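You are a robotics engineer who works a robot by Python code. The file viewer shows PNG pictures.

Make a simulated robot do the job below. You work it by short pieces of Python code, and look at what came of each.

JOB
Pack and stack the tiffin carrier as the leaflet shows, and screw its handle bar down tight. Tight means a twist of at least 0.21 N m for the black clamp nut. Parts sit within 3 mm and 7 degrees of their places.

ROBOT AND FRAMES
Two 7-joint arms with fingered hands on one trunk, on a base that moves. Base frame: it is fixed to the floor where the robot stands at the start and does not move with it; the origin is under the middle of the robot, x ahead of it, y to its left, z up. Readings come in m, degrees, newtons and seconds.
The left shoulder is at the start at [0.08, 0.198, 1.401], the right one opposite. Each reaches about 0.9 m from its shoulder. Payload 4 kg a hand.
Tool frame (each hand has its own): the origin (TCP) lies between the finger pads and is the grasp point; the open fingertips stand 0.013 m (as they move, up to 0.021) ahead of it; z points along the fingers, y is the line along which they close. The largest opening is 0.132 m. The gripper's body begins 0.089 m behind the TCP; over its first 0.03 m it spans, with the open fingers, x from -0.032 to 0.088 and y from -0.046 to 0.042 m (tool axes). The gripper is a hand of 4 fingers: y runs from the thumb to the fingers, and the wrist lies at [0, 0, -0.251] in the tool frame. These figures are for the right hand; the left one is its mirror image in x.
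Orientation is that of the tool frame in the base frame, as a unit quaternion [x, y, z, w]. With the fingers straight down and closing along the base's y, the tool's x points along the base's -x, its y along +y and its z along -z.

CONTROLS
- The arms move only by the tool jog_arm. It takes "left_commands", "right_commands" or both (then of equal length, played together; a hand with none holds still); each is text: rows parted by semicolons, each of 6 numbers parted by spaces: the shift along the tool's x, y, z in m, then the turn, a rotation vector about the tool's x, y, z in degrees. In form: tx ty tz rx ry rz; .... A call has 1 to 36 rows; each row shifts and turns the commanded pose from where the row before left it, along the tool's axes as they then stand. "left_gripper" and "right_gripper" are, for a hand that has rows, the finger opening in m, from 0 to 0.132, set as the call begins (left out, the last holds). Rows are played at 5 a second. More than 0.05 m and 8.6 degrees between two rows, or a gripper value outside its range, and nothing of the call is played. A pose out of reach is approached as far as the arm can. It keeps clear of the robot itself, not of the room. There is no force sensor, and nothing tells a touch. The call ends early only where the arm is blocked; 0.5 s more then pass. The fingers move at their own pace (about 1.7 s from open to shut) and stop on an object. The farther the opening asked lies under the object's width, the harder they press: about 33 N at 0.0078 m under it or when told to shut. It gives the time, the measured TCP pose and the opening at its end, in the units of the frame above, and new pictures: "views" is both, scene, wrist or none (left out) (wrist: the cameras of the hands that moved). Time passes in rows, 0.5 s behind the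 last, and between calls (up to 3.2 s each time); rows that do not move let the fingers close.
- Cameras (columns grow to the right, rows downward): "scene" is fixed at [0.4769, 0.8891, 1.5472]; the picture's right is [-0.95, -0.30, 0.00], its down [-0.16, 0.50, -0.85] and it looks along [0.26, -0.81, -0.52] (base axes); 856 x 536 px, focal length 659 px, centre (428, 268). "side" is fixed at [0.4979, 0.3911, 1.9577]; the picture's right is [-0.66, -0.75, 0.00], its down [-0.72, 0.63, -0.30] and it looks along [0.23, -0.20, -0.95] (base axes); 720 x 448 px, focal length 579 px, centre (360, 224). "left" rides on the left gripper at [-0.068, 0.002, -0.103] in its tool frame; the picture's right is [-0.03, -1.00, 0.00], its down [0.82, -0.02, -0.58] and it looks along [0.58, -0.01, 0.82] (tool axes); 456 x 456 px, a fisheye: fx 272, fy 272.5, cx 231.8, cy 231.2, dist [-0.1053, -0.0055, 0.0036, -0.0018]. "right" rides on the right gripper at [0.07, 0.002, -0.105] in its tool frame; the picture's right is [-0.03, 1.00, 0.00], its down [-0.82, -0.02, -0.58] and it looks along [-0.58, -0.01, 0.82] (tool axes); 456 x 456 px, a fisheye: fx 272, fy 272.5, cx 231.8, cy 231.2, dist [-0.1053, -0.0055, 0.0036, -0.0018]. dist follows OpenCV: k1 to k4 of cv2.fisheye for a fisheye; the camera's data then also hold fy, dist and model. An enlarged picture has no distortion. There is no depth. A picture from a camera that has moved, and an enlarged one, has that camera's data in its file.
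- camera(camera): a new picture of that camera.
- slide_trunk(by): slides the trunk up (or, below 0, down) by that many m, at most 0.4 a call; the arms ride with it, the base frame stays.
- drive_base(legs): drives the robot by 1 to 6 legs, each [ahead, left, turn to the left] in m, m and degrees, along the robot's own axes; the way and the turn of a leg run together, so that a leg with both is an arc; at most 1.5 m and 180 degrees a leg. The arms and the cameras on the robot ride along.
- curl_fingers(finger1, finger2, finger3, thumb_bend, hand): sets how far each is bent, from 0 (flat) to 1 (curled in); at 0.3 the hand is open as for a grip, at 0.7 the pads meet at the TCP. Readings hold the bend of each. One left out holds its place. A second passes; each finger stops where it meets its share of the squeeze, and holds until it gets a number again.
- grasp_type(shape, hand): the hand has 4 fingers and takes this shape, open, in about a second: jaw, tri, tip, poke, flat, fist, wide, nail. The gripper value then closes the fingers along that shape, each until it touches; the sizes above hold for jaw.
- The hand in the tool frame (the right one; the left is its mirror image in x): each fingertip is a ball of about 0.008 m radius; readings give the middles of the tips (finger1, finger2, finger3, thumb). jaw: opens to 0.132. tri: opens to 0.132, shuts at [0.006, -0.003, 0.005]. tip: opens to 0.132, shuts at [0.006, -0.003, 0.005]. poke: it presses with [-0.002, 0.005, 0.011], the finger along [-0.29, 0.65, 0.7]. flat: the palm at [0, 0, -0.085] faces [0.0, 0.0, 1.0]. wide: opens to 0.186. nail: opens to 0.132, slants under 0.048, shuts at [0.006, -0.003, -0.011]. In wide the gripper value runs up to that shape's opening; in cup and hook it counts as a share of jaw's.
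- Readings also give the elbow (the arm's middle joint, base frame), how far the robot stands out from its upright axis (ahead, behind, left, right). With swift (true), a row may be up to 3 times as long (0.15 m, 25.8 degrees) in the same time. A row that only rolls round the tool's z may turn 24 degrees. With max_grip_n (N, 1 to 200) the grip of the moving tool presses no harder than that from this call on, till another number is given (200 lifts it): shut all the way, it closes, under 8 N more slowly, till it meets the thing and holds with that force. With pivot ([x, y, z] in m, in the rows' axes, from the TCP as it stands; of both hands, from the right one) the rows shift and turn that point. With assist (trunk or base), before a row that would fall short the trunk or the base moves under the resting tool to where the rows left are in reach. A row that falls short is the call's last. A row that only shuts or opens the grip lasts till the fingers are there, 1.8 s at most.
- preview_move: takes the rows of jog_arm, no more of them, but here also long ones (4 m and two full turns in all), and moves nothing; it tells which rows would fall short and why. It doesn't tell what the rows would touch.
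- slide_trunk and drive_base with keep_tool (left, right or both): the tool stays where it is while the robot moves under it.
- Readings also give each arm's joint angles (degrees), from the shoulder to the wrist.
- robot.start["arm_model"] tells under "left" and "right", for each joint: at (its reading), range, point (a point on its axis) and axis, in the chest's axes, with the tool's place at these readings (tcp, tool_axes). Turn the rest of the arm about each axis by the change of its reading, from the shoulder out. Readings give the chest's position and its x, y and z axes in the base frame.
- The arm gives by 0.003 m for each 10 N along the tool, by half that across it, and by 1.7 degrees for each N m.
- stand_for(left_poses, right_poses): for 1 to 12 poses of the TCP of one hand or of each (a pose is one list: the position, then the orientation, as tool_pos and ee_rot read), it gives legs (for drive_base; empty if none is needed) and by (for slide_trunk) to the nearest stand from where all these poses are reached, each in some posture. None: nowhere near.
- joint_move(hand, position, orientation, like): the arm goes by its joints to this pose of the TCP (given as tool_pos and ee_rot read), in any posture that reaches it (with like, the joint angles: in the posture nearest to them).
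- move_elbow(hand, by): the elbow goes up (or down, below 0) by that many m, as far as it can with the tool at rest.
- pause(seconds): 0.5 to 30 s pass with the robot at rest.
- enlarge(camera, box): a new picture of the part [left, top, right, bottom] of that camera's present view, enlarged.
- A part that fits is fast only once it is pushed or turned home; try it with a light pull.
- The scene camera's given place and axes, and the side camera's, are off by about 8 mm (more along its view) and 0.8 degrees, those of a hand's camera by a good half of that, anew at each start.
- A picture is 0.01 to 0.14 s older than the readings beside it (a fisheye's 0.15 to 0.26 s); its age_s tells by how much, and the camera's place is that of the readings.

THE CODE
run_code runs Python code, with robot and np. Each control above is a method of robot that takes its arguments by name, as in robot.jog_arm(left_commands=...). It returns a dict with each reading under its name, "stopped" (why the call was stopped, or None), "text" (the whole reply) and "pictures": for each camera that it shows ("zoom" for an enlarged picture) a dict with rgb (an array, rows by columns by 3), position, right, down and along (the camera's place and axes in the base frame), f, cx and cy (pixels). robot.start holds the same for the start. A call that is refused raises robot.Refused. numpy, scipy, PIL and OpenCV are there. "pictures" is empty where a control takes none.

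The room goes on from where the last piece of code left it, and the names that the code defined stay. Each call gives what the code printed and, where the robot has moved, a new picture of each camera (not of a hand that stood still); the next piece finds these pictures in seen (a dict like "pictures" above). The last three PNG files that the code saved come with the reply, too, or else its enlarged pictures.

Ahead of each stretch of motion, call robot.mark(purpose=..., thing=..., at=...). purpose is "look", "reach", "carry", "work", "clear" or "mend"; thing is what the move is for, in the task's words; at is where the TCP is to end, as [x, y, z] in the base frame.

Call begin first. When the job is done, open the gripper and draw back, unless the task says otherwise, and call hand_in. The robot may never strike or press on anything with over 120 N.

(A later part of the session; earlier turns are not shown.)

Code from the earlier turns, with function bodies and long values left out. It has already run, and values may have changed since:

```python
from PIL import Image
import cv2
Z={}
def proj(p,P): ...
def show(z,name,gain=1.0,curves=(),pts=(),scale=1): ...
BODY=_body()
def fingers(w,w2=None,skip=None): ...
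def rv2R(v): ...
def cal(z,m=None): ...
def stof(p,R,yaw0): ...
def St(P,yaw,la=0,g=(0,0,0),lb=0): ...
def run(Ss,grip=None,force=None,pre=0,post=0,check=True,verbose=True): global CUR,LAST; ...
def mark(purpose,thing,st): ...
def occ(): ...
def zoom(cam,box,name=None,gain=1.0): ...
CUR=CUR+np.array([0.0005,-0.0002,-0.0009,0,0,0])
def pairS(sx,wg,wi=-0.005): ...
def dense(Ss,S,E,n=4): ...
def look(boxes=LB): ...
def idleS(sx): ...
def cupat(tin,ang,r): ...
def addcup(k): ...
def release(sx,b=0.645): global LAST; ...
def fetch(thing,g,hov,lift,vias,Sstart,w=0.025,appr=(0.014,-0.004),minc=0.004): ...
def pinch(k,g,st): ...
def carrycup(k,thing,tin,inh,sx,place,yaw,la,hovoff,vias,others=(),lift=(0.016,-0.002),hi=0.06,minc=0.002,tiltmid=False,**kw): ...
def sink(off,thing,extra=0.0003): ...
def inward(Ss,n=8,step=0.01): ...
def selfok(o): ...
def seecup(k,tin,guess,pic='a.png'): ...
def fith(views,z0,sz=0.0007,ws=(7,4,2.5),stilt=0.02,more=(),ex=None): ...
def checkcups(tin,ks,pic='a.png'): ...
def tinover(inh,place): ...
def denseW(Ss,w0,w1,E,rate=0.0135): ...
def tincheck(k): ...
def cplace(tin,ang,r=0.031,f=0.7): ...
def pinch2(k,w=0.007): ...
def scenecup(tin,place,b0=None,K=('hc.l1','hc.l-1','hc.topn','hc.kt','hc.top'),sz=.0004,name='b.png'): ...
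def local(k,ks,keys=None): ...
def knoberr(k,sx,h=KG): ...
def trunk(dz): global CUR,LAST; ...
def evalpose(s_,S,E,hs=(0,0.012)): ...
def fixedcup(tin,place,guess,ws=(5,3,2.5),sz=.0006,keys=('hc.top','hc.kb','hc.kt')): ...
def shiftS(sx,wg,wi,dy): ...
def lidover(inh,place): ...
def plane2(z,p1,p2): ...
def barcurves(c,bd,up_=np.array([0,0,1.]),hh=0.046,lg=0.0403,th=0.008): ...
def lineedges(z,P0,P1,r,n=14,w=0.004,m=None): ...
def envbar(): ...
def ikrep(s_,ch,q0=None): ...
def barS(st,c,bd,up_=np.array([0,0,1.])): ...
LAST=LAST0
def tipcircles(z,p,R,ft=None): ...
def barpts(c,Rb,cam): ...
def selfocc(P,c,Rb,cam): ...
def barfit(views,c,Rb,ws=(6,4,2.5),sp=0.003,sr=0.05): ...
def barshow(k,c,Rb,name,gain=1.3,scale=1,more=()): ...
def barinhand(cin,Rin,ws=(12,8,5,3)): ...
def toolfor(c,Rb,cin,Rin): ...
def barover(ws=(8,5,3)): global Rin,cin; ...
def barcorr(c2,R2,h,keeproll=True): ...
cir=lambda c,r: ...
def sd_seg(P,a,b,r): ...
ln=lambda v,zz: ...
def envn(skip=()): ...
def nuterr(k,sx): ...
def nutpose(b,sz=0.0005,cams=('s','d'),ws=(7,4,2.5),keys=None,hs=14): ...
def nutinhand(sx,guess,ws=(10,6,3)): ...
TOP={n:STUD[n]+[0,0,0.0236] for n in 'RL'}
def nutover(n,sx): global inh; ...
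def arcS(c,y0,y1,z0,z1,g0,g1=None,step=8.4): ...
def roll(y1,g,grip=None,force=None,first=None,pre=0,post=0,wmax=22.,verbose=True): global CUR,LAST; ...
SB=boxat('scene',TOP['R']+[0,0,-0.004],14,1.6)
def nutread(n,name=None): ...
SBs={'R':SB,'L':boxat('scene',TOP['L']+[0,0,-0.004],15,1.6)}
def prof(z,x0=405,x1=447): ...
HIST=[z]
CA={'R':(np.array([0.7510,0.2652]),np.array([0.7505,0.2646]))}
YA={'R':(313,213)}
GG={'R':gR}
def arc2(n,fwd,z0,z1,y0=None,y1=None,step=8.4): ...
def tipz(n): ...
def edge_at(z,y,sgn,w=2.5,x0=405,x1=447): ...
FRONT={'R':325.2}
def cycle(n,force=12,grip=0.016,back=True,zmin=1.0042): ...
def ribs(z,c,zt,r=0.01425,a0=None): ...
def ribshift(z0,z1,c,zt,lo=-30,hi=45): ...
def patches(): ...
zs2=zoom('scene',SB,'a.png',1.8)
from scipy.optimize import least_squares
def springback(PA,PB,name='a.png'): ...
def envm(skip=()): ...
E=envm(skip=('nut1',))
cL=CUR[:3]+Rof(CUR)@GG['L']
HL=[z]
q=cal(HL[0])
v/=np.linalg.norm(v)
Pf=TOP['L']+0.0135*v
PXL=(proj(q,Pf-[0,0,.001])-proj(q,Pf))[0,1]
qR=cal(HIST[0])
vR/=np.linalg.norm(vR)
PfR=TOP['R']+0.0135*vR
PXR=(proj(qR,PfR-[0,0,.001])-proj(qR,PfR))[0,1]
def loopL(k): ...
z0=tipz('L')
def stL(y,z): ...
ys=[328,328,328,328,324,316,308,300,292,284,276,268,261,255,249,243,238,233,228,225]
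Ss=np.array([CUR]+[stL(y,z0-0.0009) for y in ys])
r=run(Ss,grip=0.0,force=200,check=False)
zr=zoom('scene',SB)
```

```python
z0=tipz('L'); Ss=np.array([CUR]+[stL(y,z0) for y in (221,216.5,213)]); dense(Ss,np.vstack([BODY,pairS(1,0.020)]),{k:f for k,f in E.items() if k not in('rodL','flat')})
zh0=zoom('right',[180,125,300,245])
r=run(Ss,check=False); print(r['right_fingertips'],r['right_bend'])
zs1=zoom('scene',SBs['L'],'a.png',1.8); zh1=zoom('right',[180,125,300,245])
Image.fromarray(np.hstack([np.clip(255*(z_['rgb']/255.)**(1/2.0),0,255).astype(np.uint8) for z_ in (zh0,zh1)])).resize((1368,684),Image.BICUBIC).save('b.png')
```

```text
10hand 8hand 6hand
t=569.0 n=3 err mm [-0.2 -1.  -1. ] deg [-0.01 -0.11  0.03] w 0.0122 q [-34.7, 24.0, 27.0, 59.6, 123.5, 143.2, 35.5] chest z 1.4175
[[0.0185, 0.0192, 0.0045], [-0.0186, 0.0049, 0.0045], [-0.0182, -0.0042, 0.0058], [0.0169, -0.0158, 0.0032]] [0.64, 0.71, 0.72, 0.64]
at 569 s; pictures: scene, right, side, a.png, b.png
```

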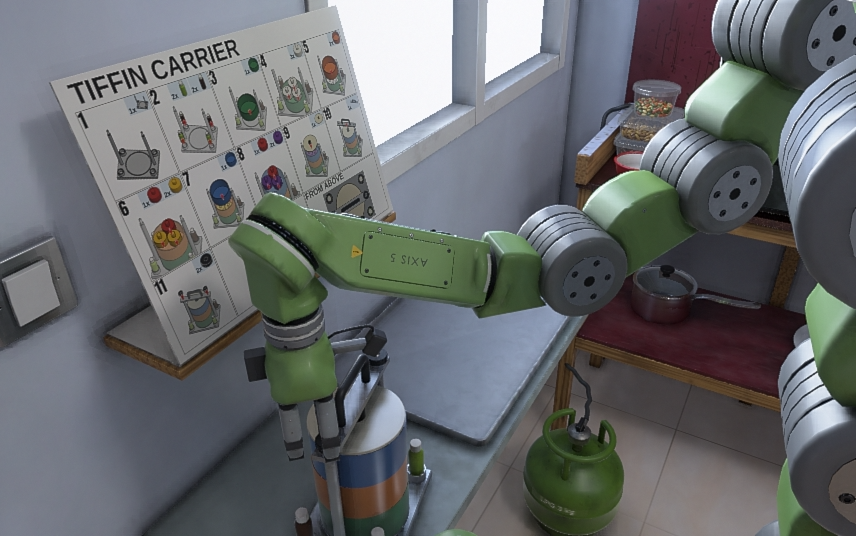

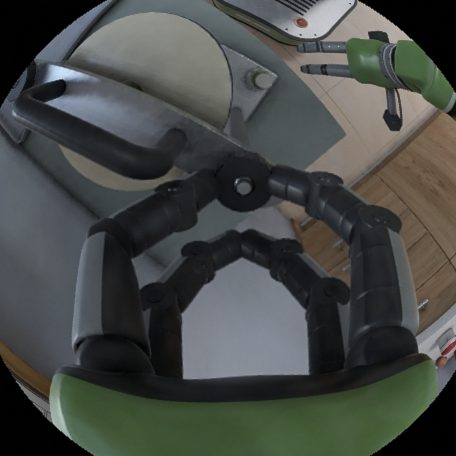

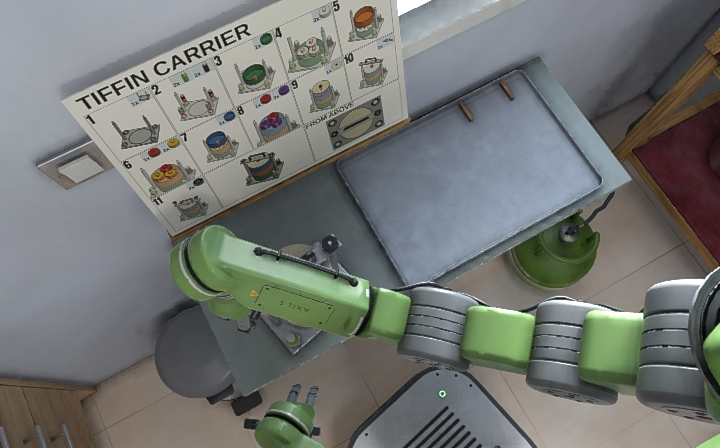

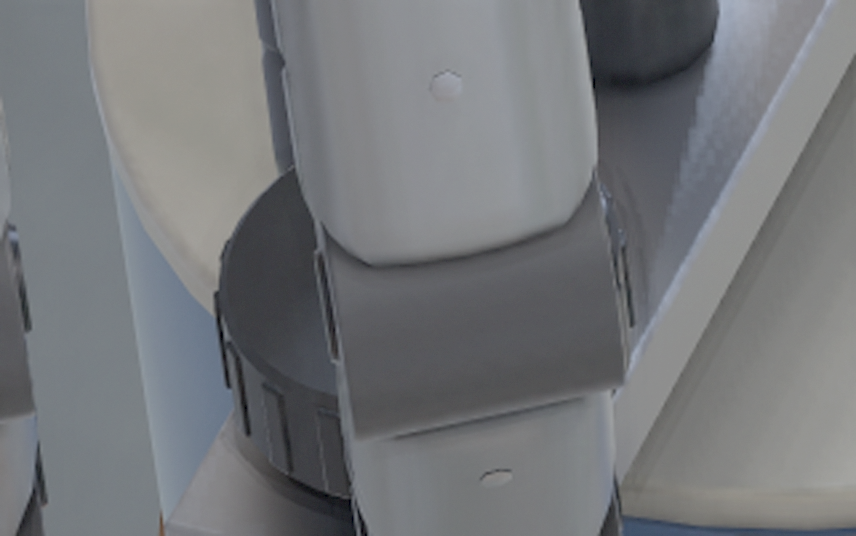

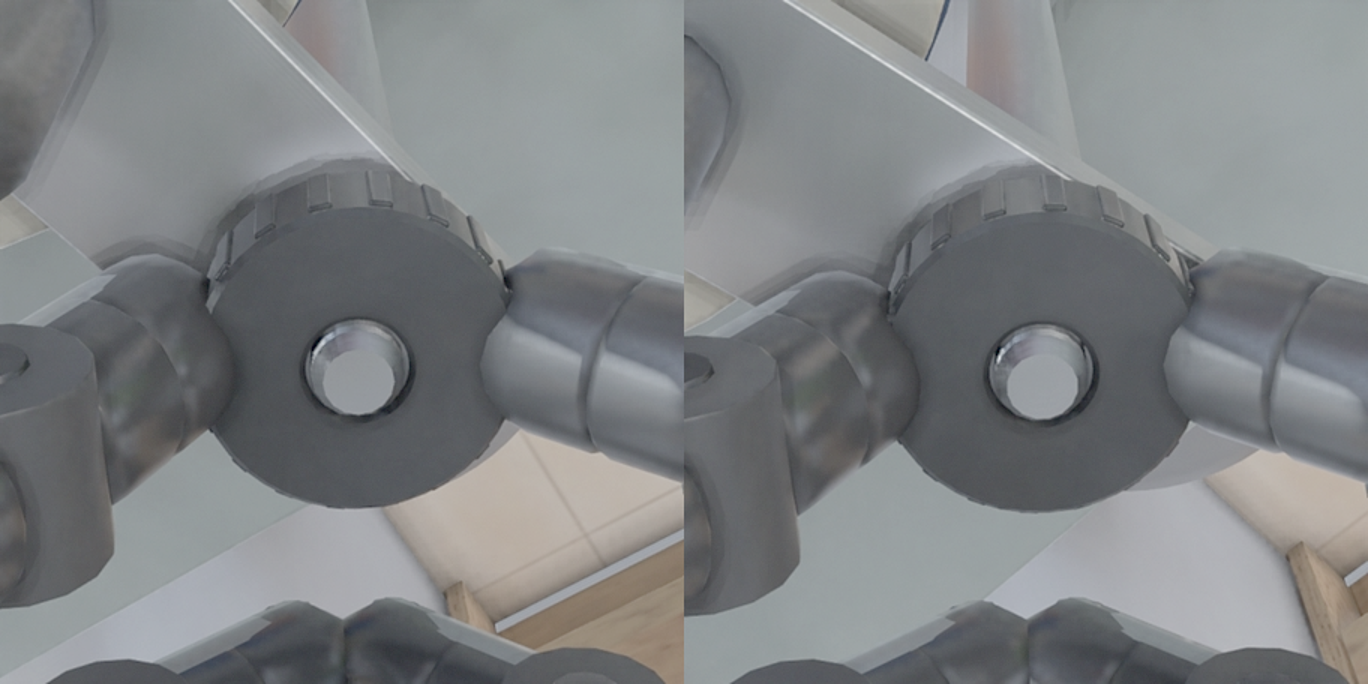

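```python
z0=tipz('L'); Ss=arc2('L',0,z0+0.0004,z0,y0=213,y1=296); dense(Ss,np.vstack([BODY,fingers(0.036)]),{k:f for k,f in E.items() if k not in('rodL',)})
r=run(Ss,grip=0.036,pre=2,check=False); print(r['right_fingertips'])
zA=zoom('scene',SBs['L'],'a.png',1.8); print(prof(zA,400,430))
i2,ks,hb=nutinhand(1,np.array([0.0178,0.0,0.0155]),ws=(16,10,6,3)); show(Z[ks[0]],'b.png',1.8,scale=2)
zr=zoom('scene',SB,'c.png',1.8); print('right nut',prof(zr)); print(ribshift(zs2,zr,TOP['R'],1.006,lo=-30,hi=25))
```

```text
2flat 3flat 4flat 4flat 6flat 7flat 7flat 8flat 7flat 7flat 6flat
t=572.9 n=13 err mm [-0.9  2.   1.2] deg [-0.17 -0.26 -0.02] w 0.037 q [-37.0, 15.1, 42.8, 51.0, 125.9, 140.0, -42.6] chest z 1.4173
[[0.0171, 0.0261, 0.0049], [-0.0182, 0.0263, 0.0052], [-0.0176, -0.0266, 0.0046], [0.018, -0.0256, 0.0047]]
[(119.9, -0.186), (197.7, -0.014), (203.4, 0.214), (265.8, -0.091), (292.4, -0.084), (297.6, 0.028), (305.8, -0.11), (310.0, 0.026), (399.6, -0.087), (412.7, -0.074), (499.3, 0.025), (504.0, -0.359), (508.0, 0.038), (519.8, 0.12), (532.4, 0.041)]
n 90 median 1.81 inl 0.27
nut bottom in tool [18.4  0.1 15.7] [('hn.top', 30, 2.69), ('hn.hole', 28, 1.49), ('hn.bot', 32, 1.58)]
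right nut [(147.2, -0.04), (205.1, 0.206), (249.9, -0.184), (262.8, -0.014), (272.1, -0.13), (277.8, 0.089), (284.2, -0.068), (288.2, 0.061), (294.4, 0.016), (352.2, -0.19), (362.2, -0.101), (366.7, 0.076), (370.9, -0.071), (377.1, -0.021), (445.8, 0.056), (450.6, -0.144), (465.9, 0.142), (532.7, 0.017)]
(np.float64(-0.1), np.float64(0.95))
at 573 s; pictures: scene, right, side, a.png, b.png, c.png
```

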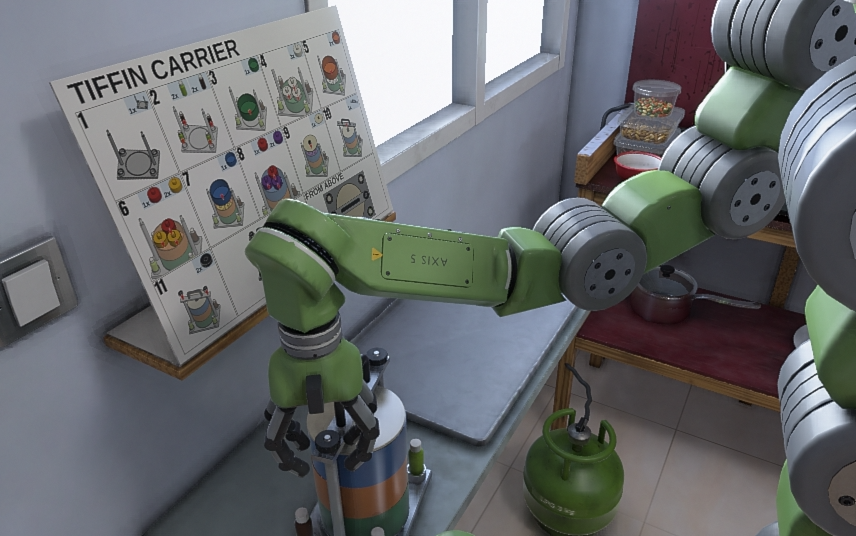

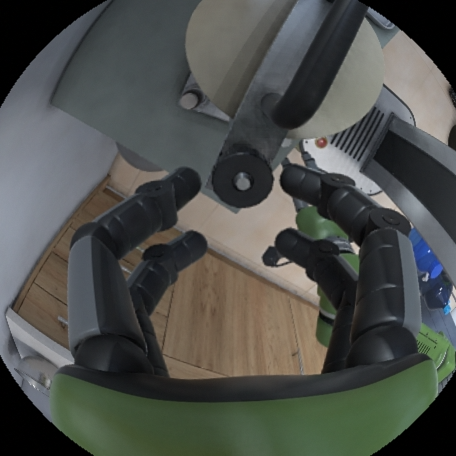

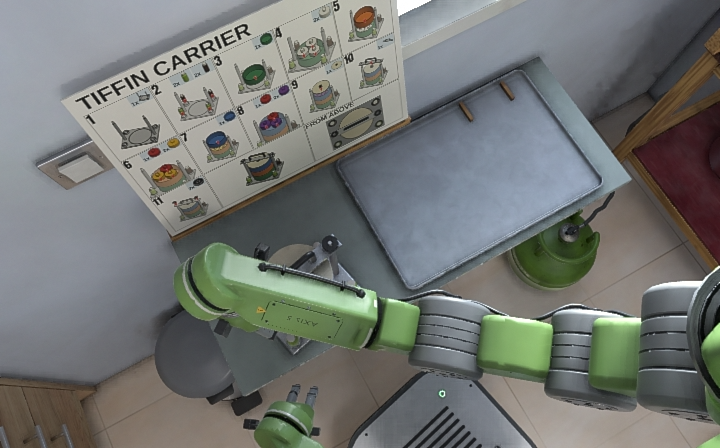

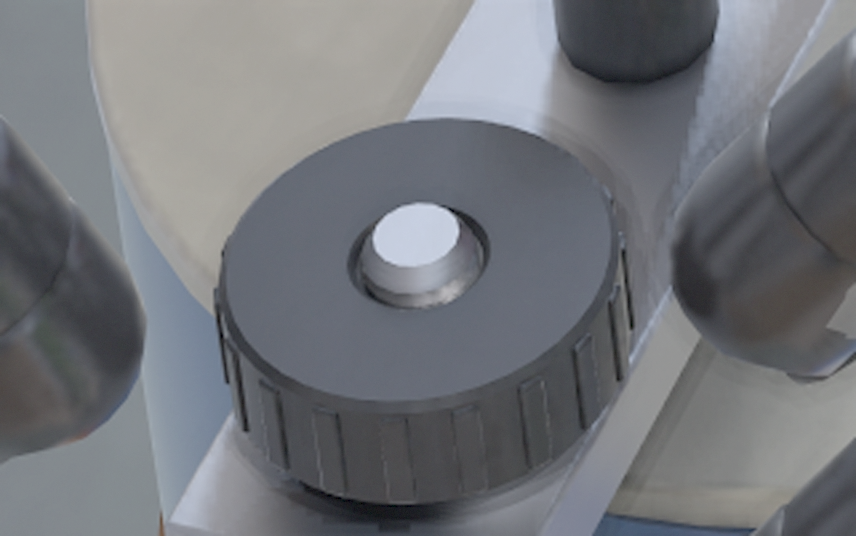

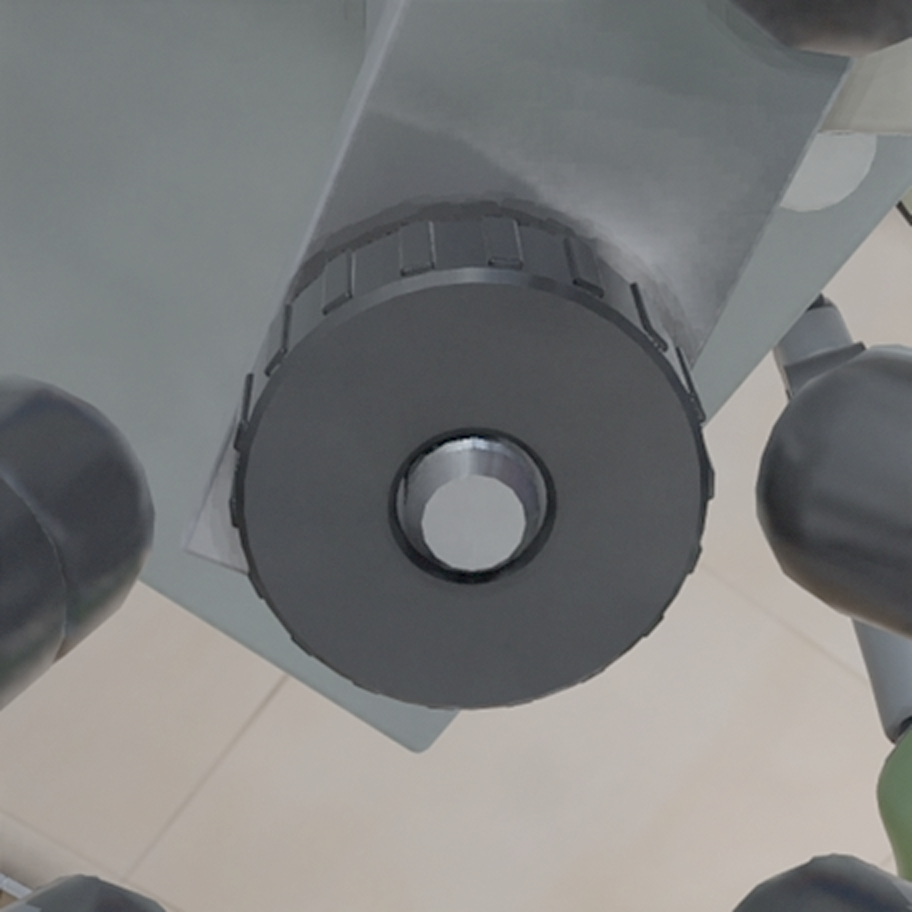

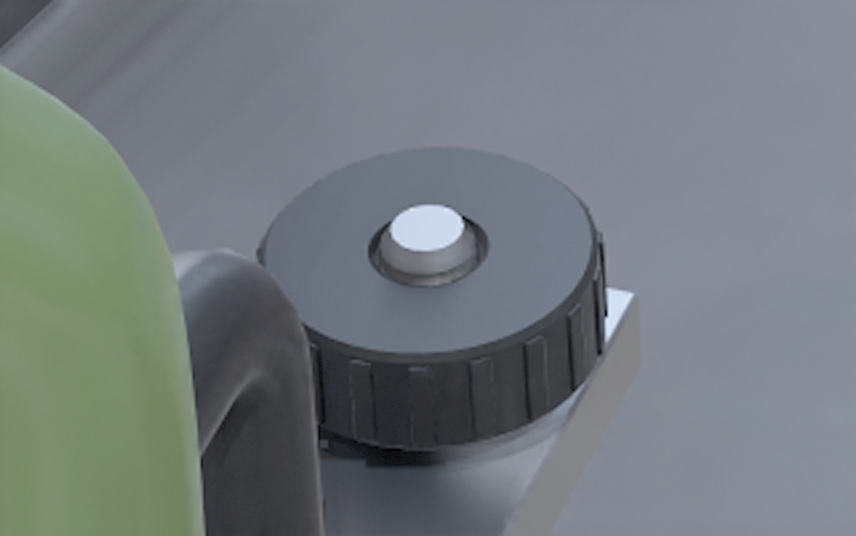

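```python
z0=tipz('L'); CA['L']=(CA['L'][0]+[-0.0004,-0.0004],CA['L'][1]+[-0.0002,-0.0003])
ys=[296,296,296,296,293,288,283,278,273,268,263,258,254,251]
Ss=np.array([CUR]+[stL(y,z0-0.0005) for y in ys]); dense(Ss,np.vstack([BODY,pairS(1,0.020)]),{k:f for k,f in E.items() if k!='rodL'})
mark('work','black clamp nut (left stud): twist it tight',Ss[-1]); r=run(Ss,grip=0.0,force=200,check=False); print(r['right_fingertips'],r['right_bend'])
zs=zoom('scene',SBs['L'],'a.png',1.8); zh=zoom('right',[150,95,330,275],'b.png',1.8); print(prof(zs,400,430))
zr=zoom('scene',SB); print('right nut',prof(zr))
```

```text
2flat 2flat 2flat 2flat 2flat 2flat 2flat 2flat 2flat 2flat 2flat 2flat 2flat 2flat
t=576.7 n=14 err mm [ 0.5  0.3 -0.7] deg [0.61 0.23 0.12] w 0.0149 q [-36.0, 20.9, 32.9, 56.0, 125.2, 141.3, -0.2] chest z 1.4179
[[0.018, 0.0189, 0.0043], [-0.018, 0.0053, 0.0043], [-0.0184, -0.0042, 0.0042], [0.0182, -0.0158, 0.0038]] [0.64, 0.72, 0.72, 0.63]
[(208.4, -0.021), (241.5, 0.022), (383.1, -0.034), (394.2, -0.066), (404.0, 0.02), (531.8, 0.023)]
right nut [(149.1, -0.038), (205.1, 0.205), (249.9, -0.182), (272.3, -0.134), (277.8, 0.085), (284.4, -0.129), (288.3, 0.105), (354.3, -0.207), (364.1, -0.107), (367.8, 0.087), (371.7, -0.057), (446.4, 0.084), (450.7, -0.192), (460.8, -0.016), (466.2, 0.187), (474.0, 0.013), (532.8, 0.018)]
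at 577 s; pictures: scene, right, side, a.png, b.png
```

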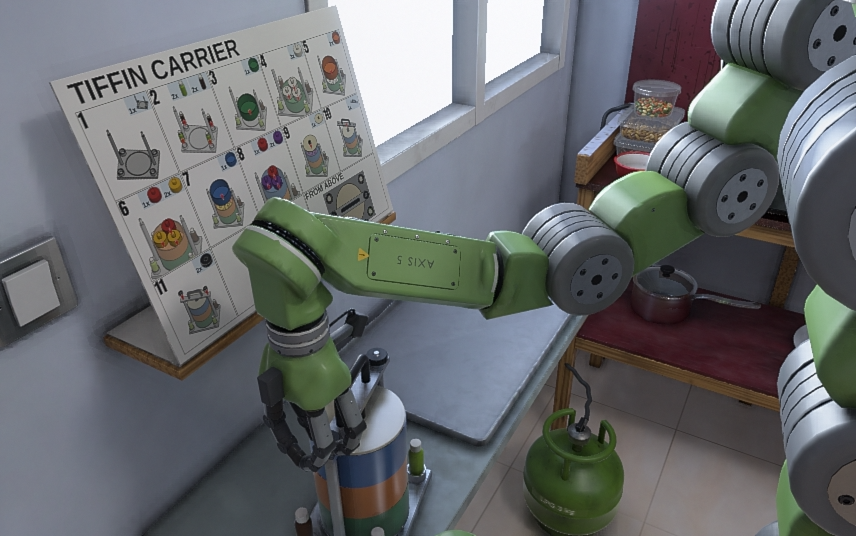

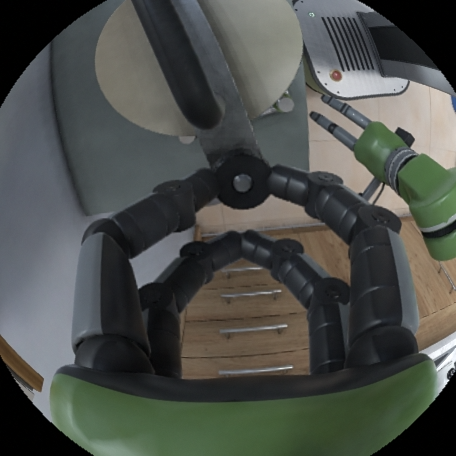

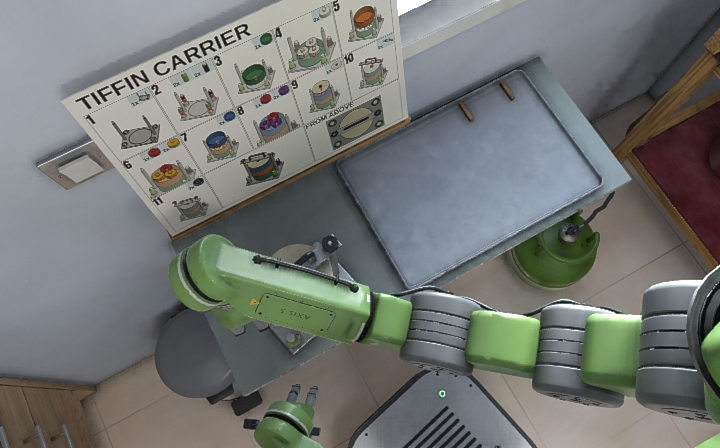

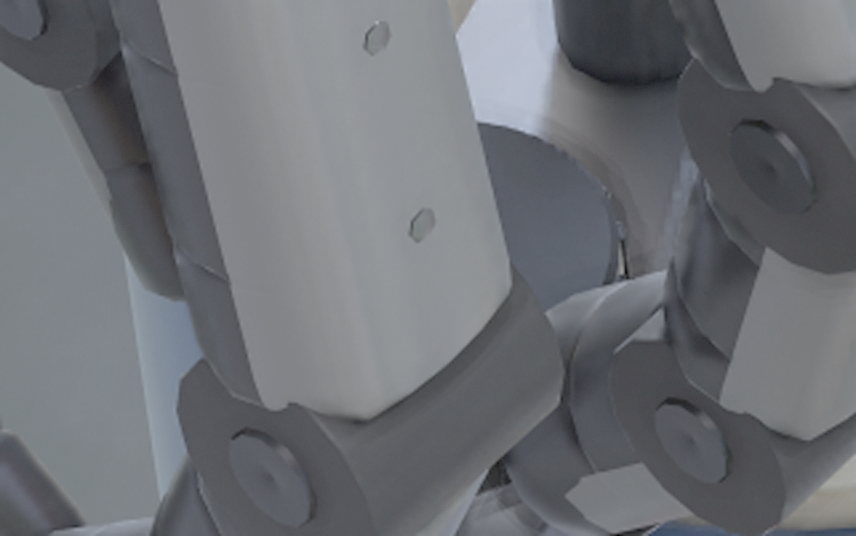

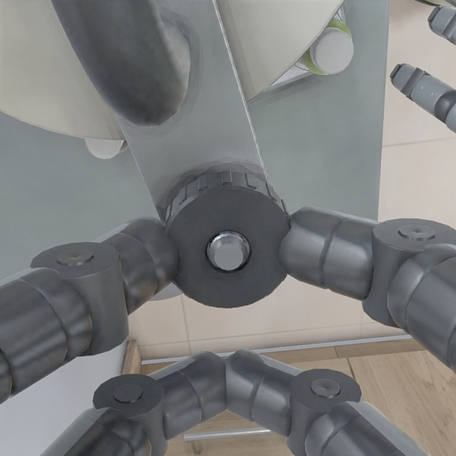

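```python
HB=[[280,0,400,120],[335,60,455,180],[335,170,455,290],[195,255,305,365],[30,110,150,230],[170,40,290,160]]
PA=patches()
mark('clear','black clamp nut (left stud)',CUR); r=run(np.array([CUR]),grip=0.044,post=2,check=False); print(r['right_fingertips'])
PB=patches(); x=springback(PA[:5],PB[:5]); x=springback(PA[:4],PB[:4],'c.png')
zB=zoom('scene',SBs['L'],'b.png',1.8)
```

```text
t=578.2 n=2 err mm [1.1 3.5 0.7] deg [ 0.04  0.09 -0.07] w 0.0435 q [-36.0, 21.1, 32.9, 55.9, 125.0, 141.4, 0.3] chest z 1.4174
[[0.0184, 0.031, 0.0061], [-0.0178, 0.0295, 0.005], [-0.0183, -0.0298, 0.0058], [0.0176, -0.0302, 0.0055]]
n 126 inliers 44 turn about tool x,y,z deg [ 0.41 -0.91  1.85] shift mm [ 13.61   5.84 -11.17] -> N m 1.09
n 124 inliers 42 turn about tool x,y,z deg [ 0.44 -1.04  1.87] shift mm [ 16.09   6.55 -11.16] -> N m 1.1
at 578 s; pictures: scene, right, side, a.png, c.png, b.png
```

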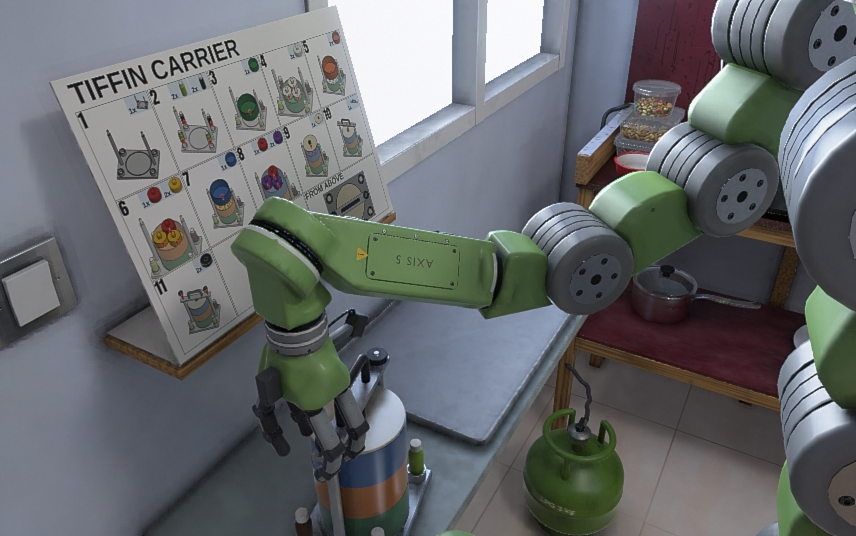

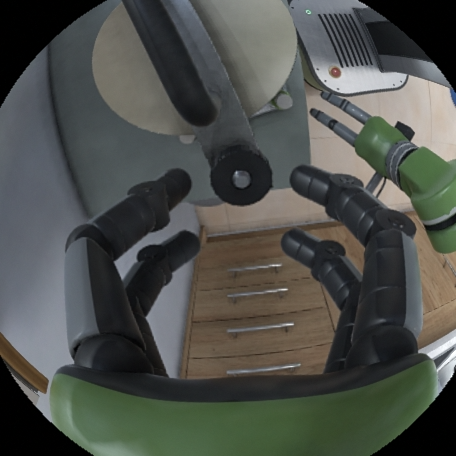

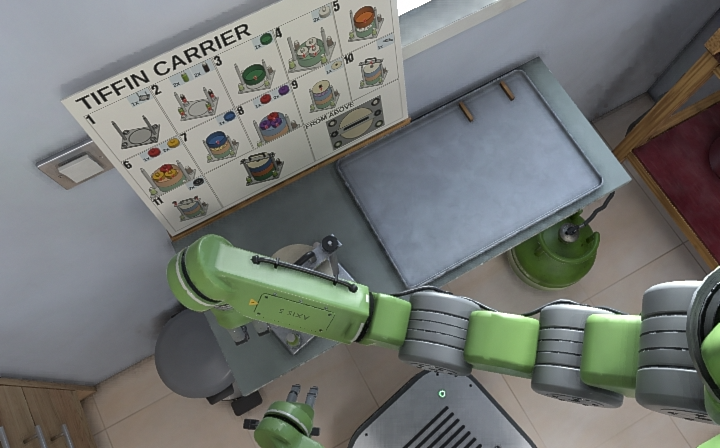

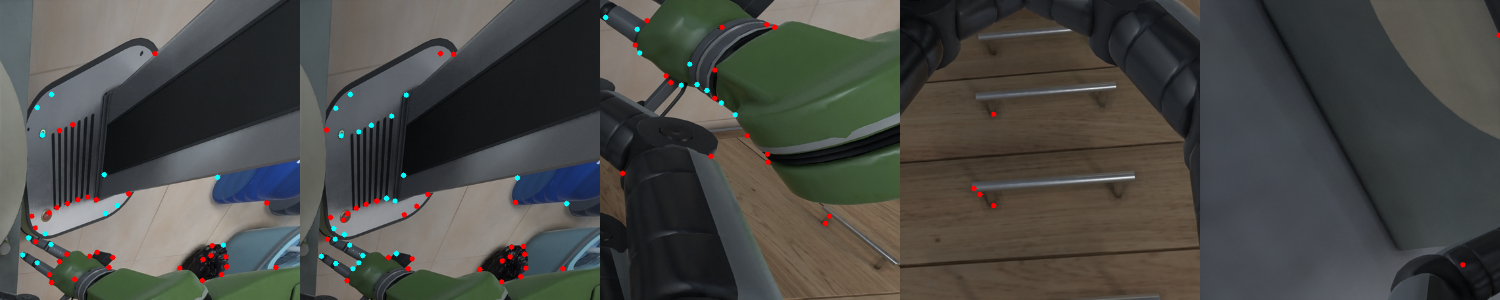

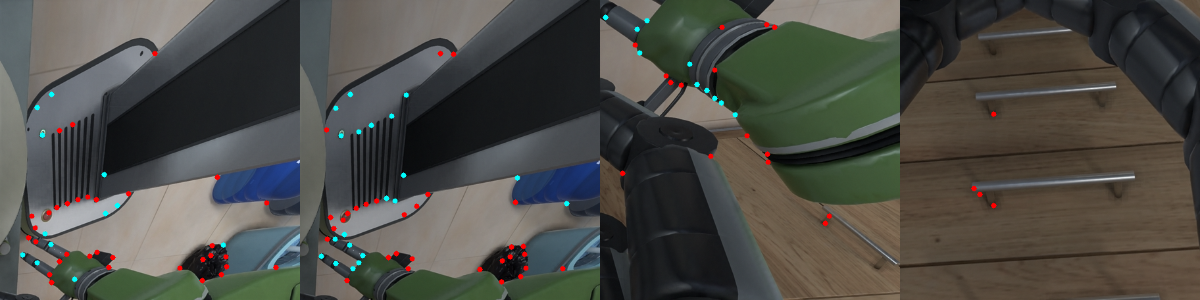

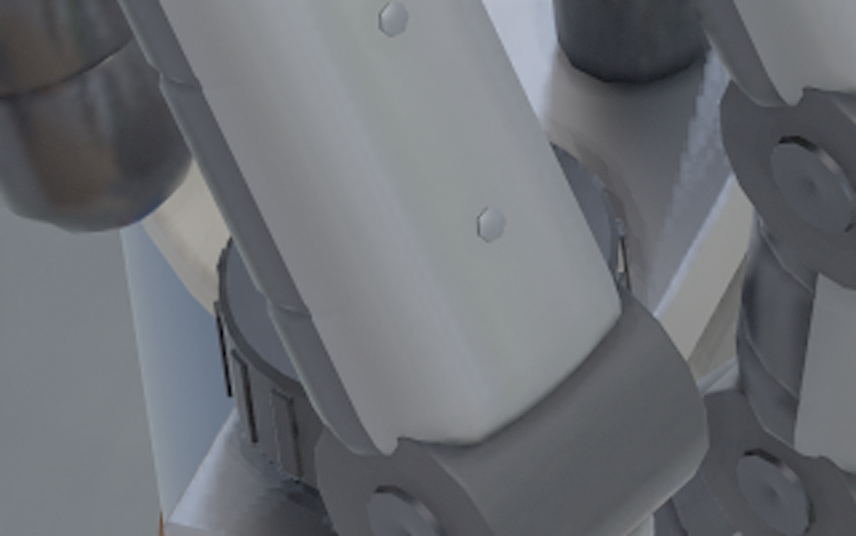

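```python
def track(a,b,n=120,q=0.02,errmax=16):
    f=lambda z:cv2.createCLAHE(2.0,(4,4)).apply(cv2.GaussianBlur(cv2.cvtColor(z['rgb'],cv2.COLOR_RGB2GRAY),(0,0),1.0))
    ga,gb=f(a),f(b); pts=cv2.goodFeaturesToTrack(ga,n,q,10,blockSize=9)
    p1,ok,er=cv2.calcOpticalFlowPyrLK(ga,gb,pts,None,winSize=(25,25),maxLevel=3); p0,ok2,_=cv2.calcOpticalFlowPyrLK(gb,ga,p1,None,winSize=(25,25),maxLevel=3)
    good=(ok[:,0]>0)&(ok2[:,0]>0)&(np.linalg.norm(p0-pts,axis=2)[:,0]<0.3)&(er[:,0]<errmax); return pts[good,0],p1[good,0]
def ray(z,P):
    tp,tR=z['tool']; Rz=tR.T@np.c_[z['right'],z['down'],z['along']]; u=np.c_[(P[:,0]+.5-z['cx'])/z['f'],(P[:,1]+.5-z['cy'])/z['f'],np.ones(len(P))]@Rz.T; return u/np.linalg.norm(u,axis=1)[:,None]
im=np.vstack([np.hstack([np.clip(255*(PP[i]['rgb']/255.)**(1/1.6),0,255).astype(np.uint8) for i in (0,3,5)]) for PP in (PA,PB)])
TR={i:track(PA[i],PB[i]) for i in (0,3,5)}
for k,i in enumerate((0,3,5)):
    for a,b in zip(*TR[i]): cv2.line(im,(int(a[0])+456*k,int(a[1])),(int(b[0])+456*k,int(b[1])),(255,0,0),1); cv2.circle(im,(int(a[0])+456*k,int(a[1])),2,(255,255,0),-1)
Image.fromarray(im).save('a.png')
```

```text
at 578 s; pictures: a.png
```

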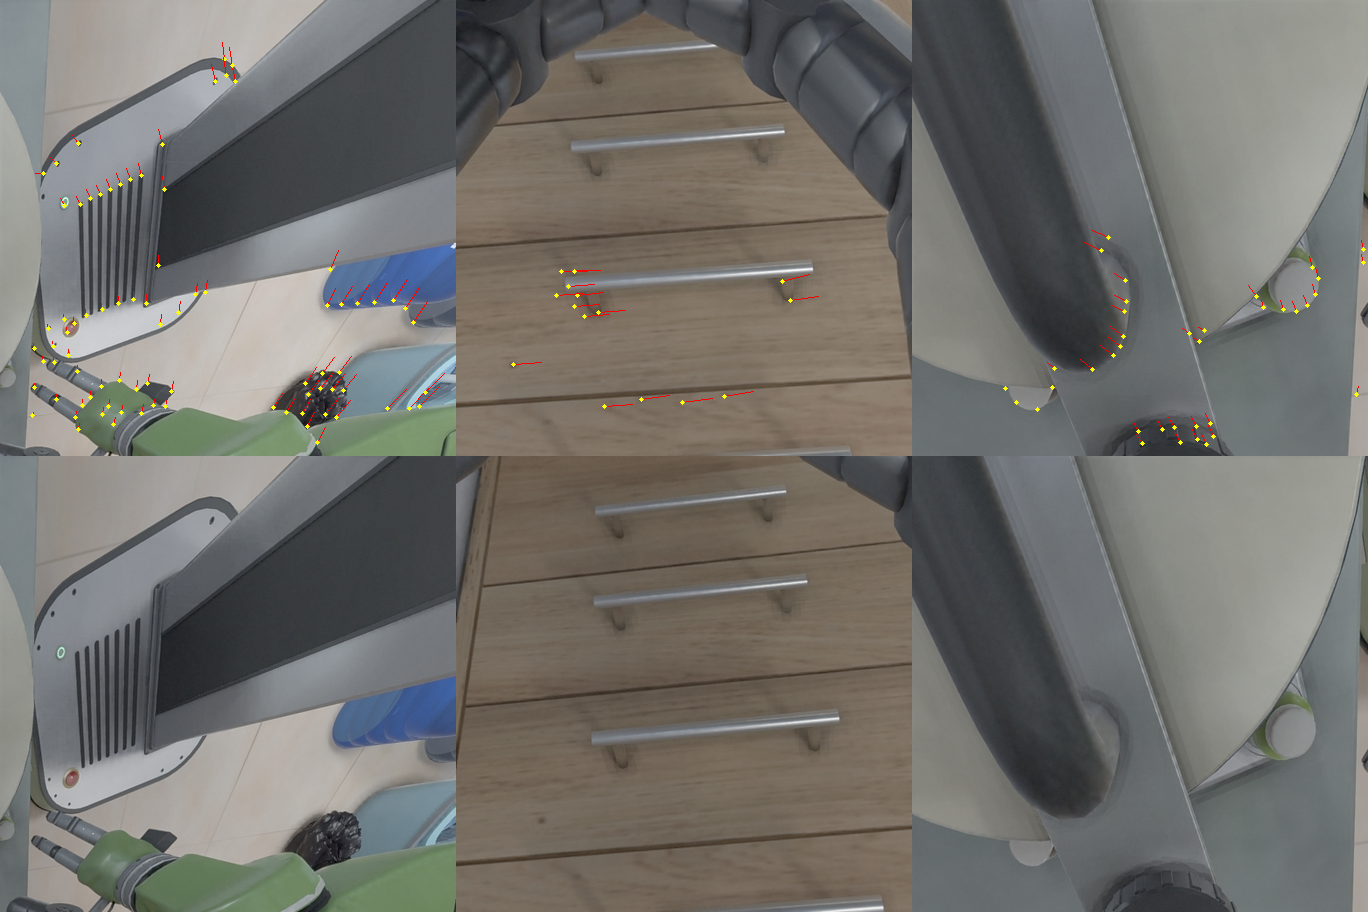

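```python
co=np.array([0.07,0.002,-0.105]); Xs=[];Ub=[];lab=[]
for i in (0,3,5):
    a,b=TR[i]; ua,ub=ray(PA[i],a),ray(PB[i],b); tp,tR=PA[i]['tool']; o=tp+tR@co; d=ua@tR.T
    for k in range(len(a)):
        x,y=a[k]
        if i==0:
            if y>335 and x<200 or (x<50): continue
            t=min((0.2-o[2])/d[k,2],2.5) if d[k,2]<0 else 2.5; l='floor'
        elif i==3: t=0.9; l='drawers'
        else:
            if y>415 and 215<x<315: zz=1.002; l='nut'
            elif 170<x<225 and y<375: zz=0.995; l='leg'
            elif 335<x<415: zz=0.855; l='cap'
            else: continue
            t=(zz-o[2])/d[k,2]
        Xs.append(co+ua[k]*t); Ub.append(ub[k]); lab.append(l)
Xs,Ub,lab=np.array(Xs),np.array(Ub),np.array(lab)
def res(x):
    Y=(Xs-x[3:]*1e-3)@rv2R(np.radians(x[:3]))-co; Y/=np.linalg.norm(Y,axis=1)[:,None]; return np.r_[np.degrees(Y-Ub).ravel()/0.04,x[3:]/3.0]
s=least_squares(res,np.zeros(6),loss='soft_l1'); rr=np.linalg.norm(res(s.x)[:-3].reshape(-1,3),axis=1)*0.04
print(s.x.round(2),{l:(int((lab==l).sum()),round(float(np.median(rr[lab==l])),3)) for l in set(lab)})
print(PA[0].get('age_s'),PB[0].get('age_s'),PA[0]['f'],PB[0]['f'],PA[3]['f'],PB[3]['f'])
for PP in (PA,PB):
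    z=PP[3]; tp,tR=z['tool']; print((tR.T@np.c_[z['right'],z['down'],z['along']]).round(4).T.tolist(), stof(tp,tR,251).round(4))
```

```text
[ 0.05  0.05  1.91 -0.98 -0.35 -1.01] {np.str_('nut'): (10, 0.069), np.str_('floor'): (56, 0.063), np.str_('drawers'): (15, 0.054), np.str_('leg'): (9, 0.327), np.str_('cap'): (8, 0.087)}
0.168 0.183 233.9 233.9 934.9 934.9
[[-0.0254, 0.9997, 0.0004], [-0.8167, -0.0207, -0.5767], [-0.5766, -0.0149, 0.8169]] [  0.7554   0.436    1.0071 251.6082   0.227    0.1188]
[[-0.0264, 0.9996, -0.0011], [-0.8163, -0.0222, -0.5772], [-0.5771, -0.0143, 0.8167]] [  0.756    0.4392   1.0085 251.0354   0.0933  -0.0666]
at 578 s; pictures: none, as the robot has not moved
```

```python
print([p.get('age_s') for p in PA],zh.get('age_s'),[p.get('age_s') for p in PB])
def warpto(a,b):
    """picture a resampled into b's view (same camera place)"""
    Ra=a['tool'][1].T@np.c_[a['right'],a['down'],a['along']]; Rb=b['tool'][1].T@np.c_[b['right'],b['down'],b['along']]
    K=lambda z:np.array([[z['f'],0,z['cx']-.5],[0,z['f'],z['cy']-.5],[0,0,1]]); H=K(b)@Rb.T@Ra@np.linalg.inv(K(a)); return dict(b,rgb=cv2.warpPerspective(a['rgb'],H,(456,456),flags=cv2.INTER_CUBIC,borderMode=cv2.BORDER_REPLICATE))
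for nm,a,b in (('zh-PA5',zh,PA[5]),('PA0-PA1',PA[0],PA[1]),('PA2-PA1',PA[2],PA[1]),('PB0-PB1',PB[0],PB[1])):
    w=warpto(a,b); p0,p1=track(w,b,errmax=10); print(nm,len(p0),np.median(p1-p0,0).round(2),np.median(np.linalg.norm(p1-p0,axis=1)).round(2),'f',b['f'])
print(LAST['text'][-900:])
```

```text
[0.168, 0.168, 0.168, 0.168, 0.168, 0.168] 0.168 [0.183, 0.183, 0.183, 0.183, 0.183, 0.183]
zh-PA5 18 [ 0.54 -0.47] 0.97 f 658.7
PA0-PA1 82 [0.01 0.08] 0.52 f 235.0
numpy/_core/fromnumeric.py:3860: RuntimeWarning: Mean of empty slice.
  return _methods._mean(a, axis=axis, dtype=dtype,
numpy/_core/_methods.py:136: RuntimeWarning: invalid value encountered in divide
  ret = um.true_divide(
numpy/_core/_methods.py:144: RuntimeWarning: invalid value encountered in divide
  ret = ret.dtype.type(ret / rcount)
PA2-PA1 0 [nan nan] nan f 235.0
PB0-PB1 117 [ 0.14 -0.01] 0.17 f 235.0
57], [0.0178, 0.0746, 0.0053], [0.0183, -0.0742, 0.0052], [-0.0181, -0.0743, 0.0051]]
left_joint angles: [-2.7, -11.2, -6.7, 92.0, 154.1, 88.2, -71.2]
left_elbow: [0.2851, 0.5283, 1.0833]
right_tool_pos: [0.756, 0.4392, 1.0085]
right_ee_rot: [-0.581, 0.814, 0.0, 0.001]
right_gripper_width: 0.0435
right_shape: jaw
right_bend: [0.56, 0.57, 0.57, 0.57]
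right_fingertips: [[0.0184, 0.031, 0.0061], [-0.0178, 0.0295, 0.005], [-0.0183, -0.0298, 0.0058], [0.0176, -0.0302, 0.0055]]
right_joint angles: [-36.0, 21.1, 32.9, 55.9, 125.0, 141.4, 0.3]
right_elbow: [0.5116, 0.2595, 1.1891]
right joints allow a turn about the tool's z of: [180.0, -190.0]
trunk travel left (down, up): [-0.827, 0.013]
robot x, y, heading: [0.2545, 0.3266, 0.3]
stands out: [0.571, 0.275, 0.275, 0.291]
chest position: [0.2576, 0.3298, 1.4174]
chest axes: [[1.0, 0.0043, -0.0017], [-0.0043, 1.0, -0.0009], [0.0017, 0.0009, 1.0]]
at 578 s; pictures: none, as the robot has not moved
```

```python
zq0=zoom('right',[180,125,300,245])
z0=tipz('L'); CA['L']=(CA['L'][0]+[0,-0.0008],CA['L'][1]+[0,-0.0008])
ys=[251,251,251,251,251,248,243,238,233,228,225,225,225,225]
Ss=np.array([CUR]+[stL(y,z0) for y in ys])
mark('work','black clamp nut (left stud): twist it tight',Ss[-1]); r=run(Ss,grip=0.0,force=200,check=False); print(r['right_fingertips'],r['right_bend'])
HB=[[280,0,400,120],[335,60,455,180],[335,170,455,290],[195,255,305,365],[30,110,150,230],[170,40,290,160],[180,125,300,245]]
PA=patches(); print(PA[0].get('age_s'))
Image.fromarray(np.hstack([np.clip(255*(z_['rgb']/255.)**(1/2.0),0,255).astype(np.uint8) for z_ in (zq0,PA[6])])).resize((1368,684),Image.BICUBIC).save('b.png')
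zs=zoom('scene',SBs['L'],'a.png',1.8)
```

```text
t=581.8 n=14 err mm [3.  5.4 1. ] deg [ 0.28  0.47 -0.07] w 0.0161 q [-35.2, 23.3, 28.3, 59.1, 124.1, 142.5, 24.2] chest z 1.4156
[[0.0187, 0.0169, 0.0037], [-0.0188, 0.0049, 0.0041], [-0.0181, -0.0045, 0.0038], [0.0178, -0.0169, 0.0033]] [0.65, 0.72, 0.72, 0.63]
0.178
at 582 s; pictures: scene, right, side, b.png, a.png
```

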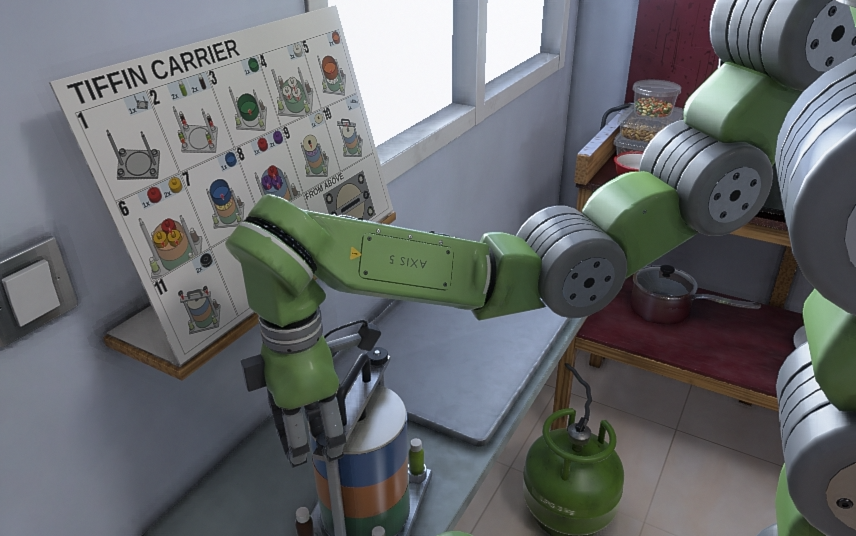

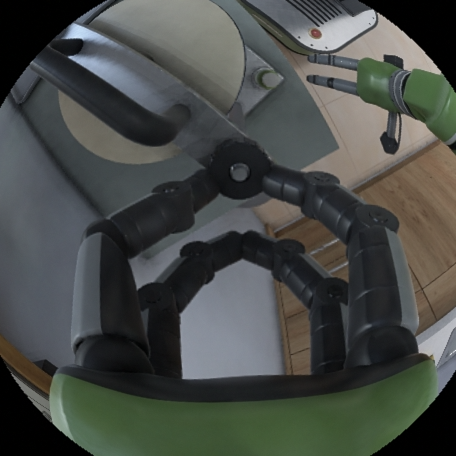

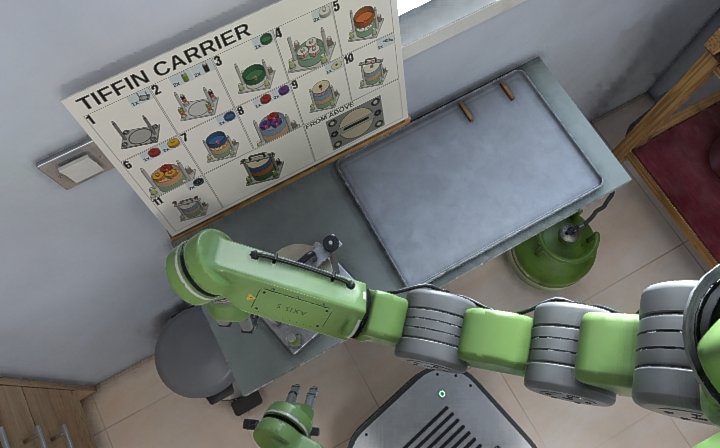

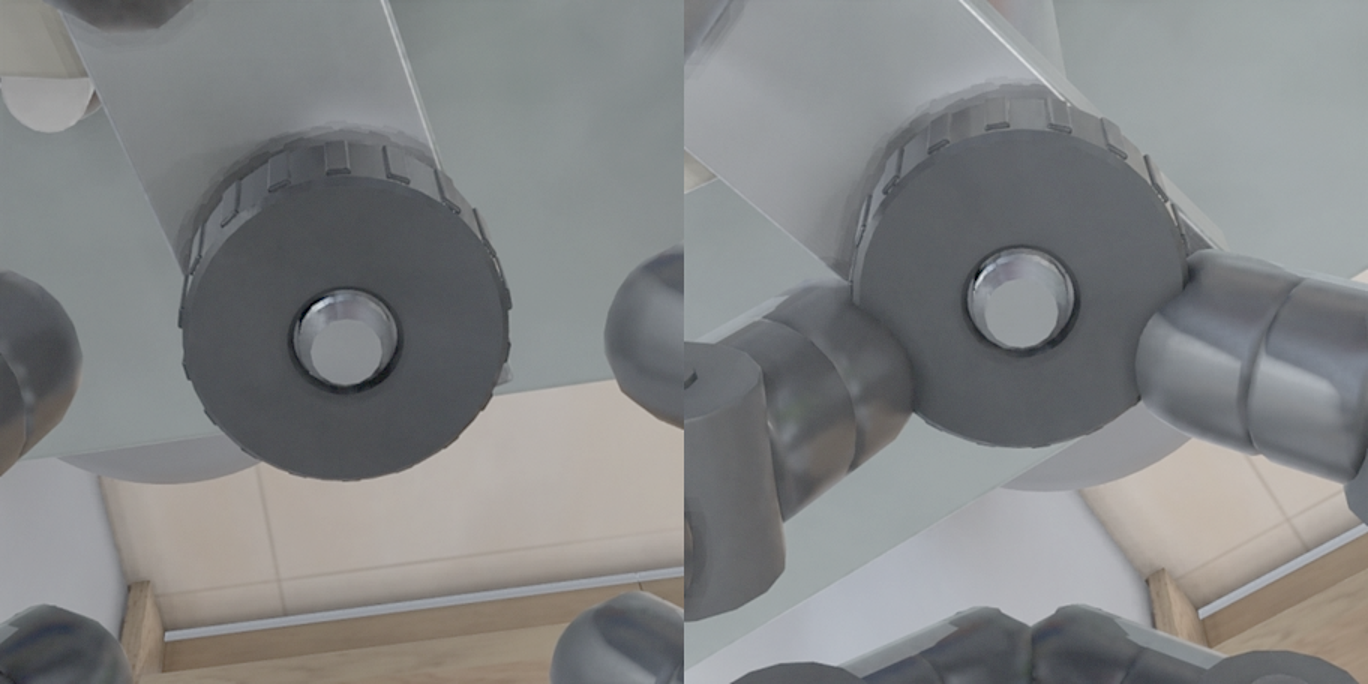

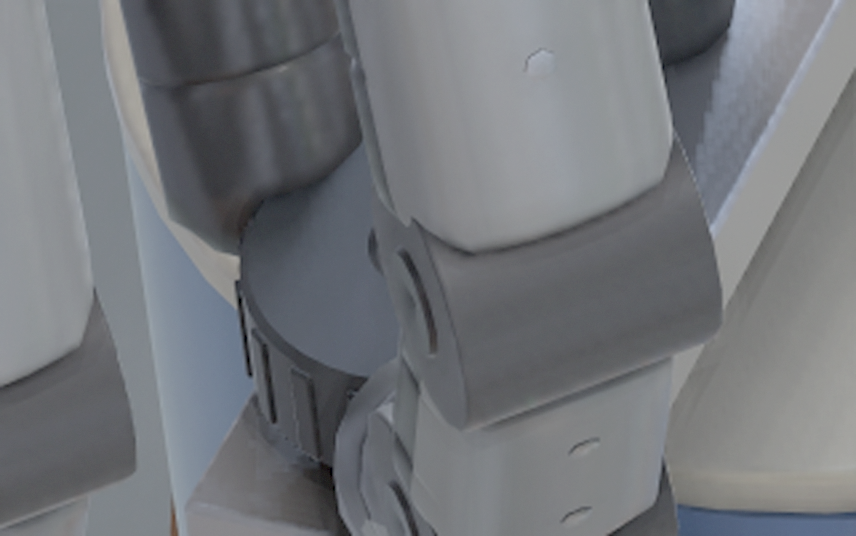

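```python
mark('clear','black clamp nut (left stud)',CUR); r=run(np.array([CUR]),grip=0.046,post=3,check=False); print(r['right_fingertips'])
PB=patches()
zB=zoom('scene',SBs['L'],'a.png',1.8); zr=zoom('scene',SB,'c.png',1.8); print('right nut',prof(zr))
Image.fromarray(np.hstack([np.clip(255*(z_['rgb']/255.)**(1/2.0),0,255).astype(np.uint8) for z_ in (PA[6],PB[6])])).resize((1368,684),Image.BICUBIC).save('b.png')
```

```text
t=583.6 n=3 err mm [0.8 3.1 0.4] deg [ 0.03  0.02 -0.26] w 0.0462 q [-35.2, 23.4, 28.4, 58.8, 123.6, 142.9, 24.3] chest z 1.4181
[[0.0178, 0.031, 0.0054], [-0.0183, 0.0311, 0.0048], [-0.018, -0.0298, 0.0046], [0.0181, -0.0314, 0.0044]]
right nut [(83.9, 0.02), (89.9, 0.018), (95.5, 0.016), (99.9, 0.014), (109.7, 0.014), (123.0, 0.013), (146.8, -0.041), (204.7, 0.197), (249.2, -0.164), (262.4, -0.014), (271.7, -0.138), (277.7, 0.071), (283.7, -0.027), (287.9, 0.045), (294.1, 0.016), (351.9, -0.218), (361.8, -0.074), (365.2, 0.043), (369.3, -0.049), (444.0, 0.095), (448.3, -0.171), (465.2, 0.124), (532.8, 0.016)]
at 584 s; pictures: scene, right, side, a.png, c.png, b.png
```

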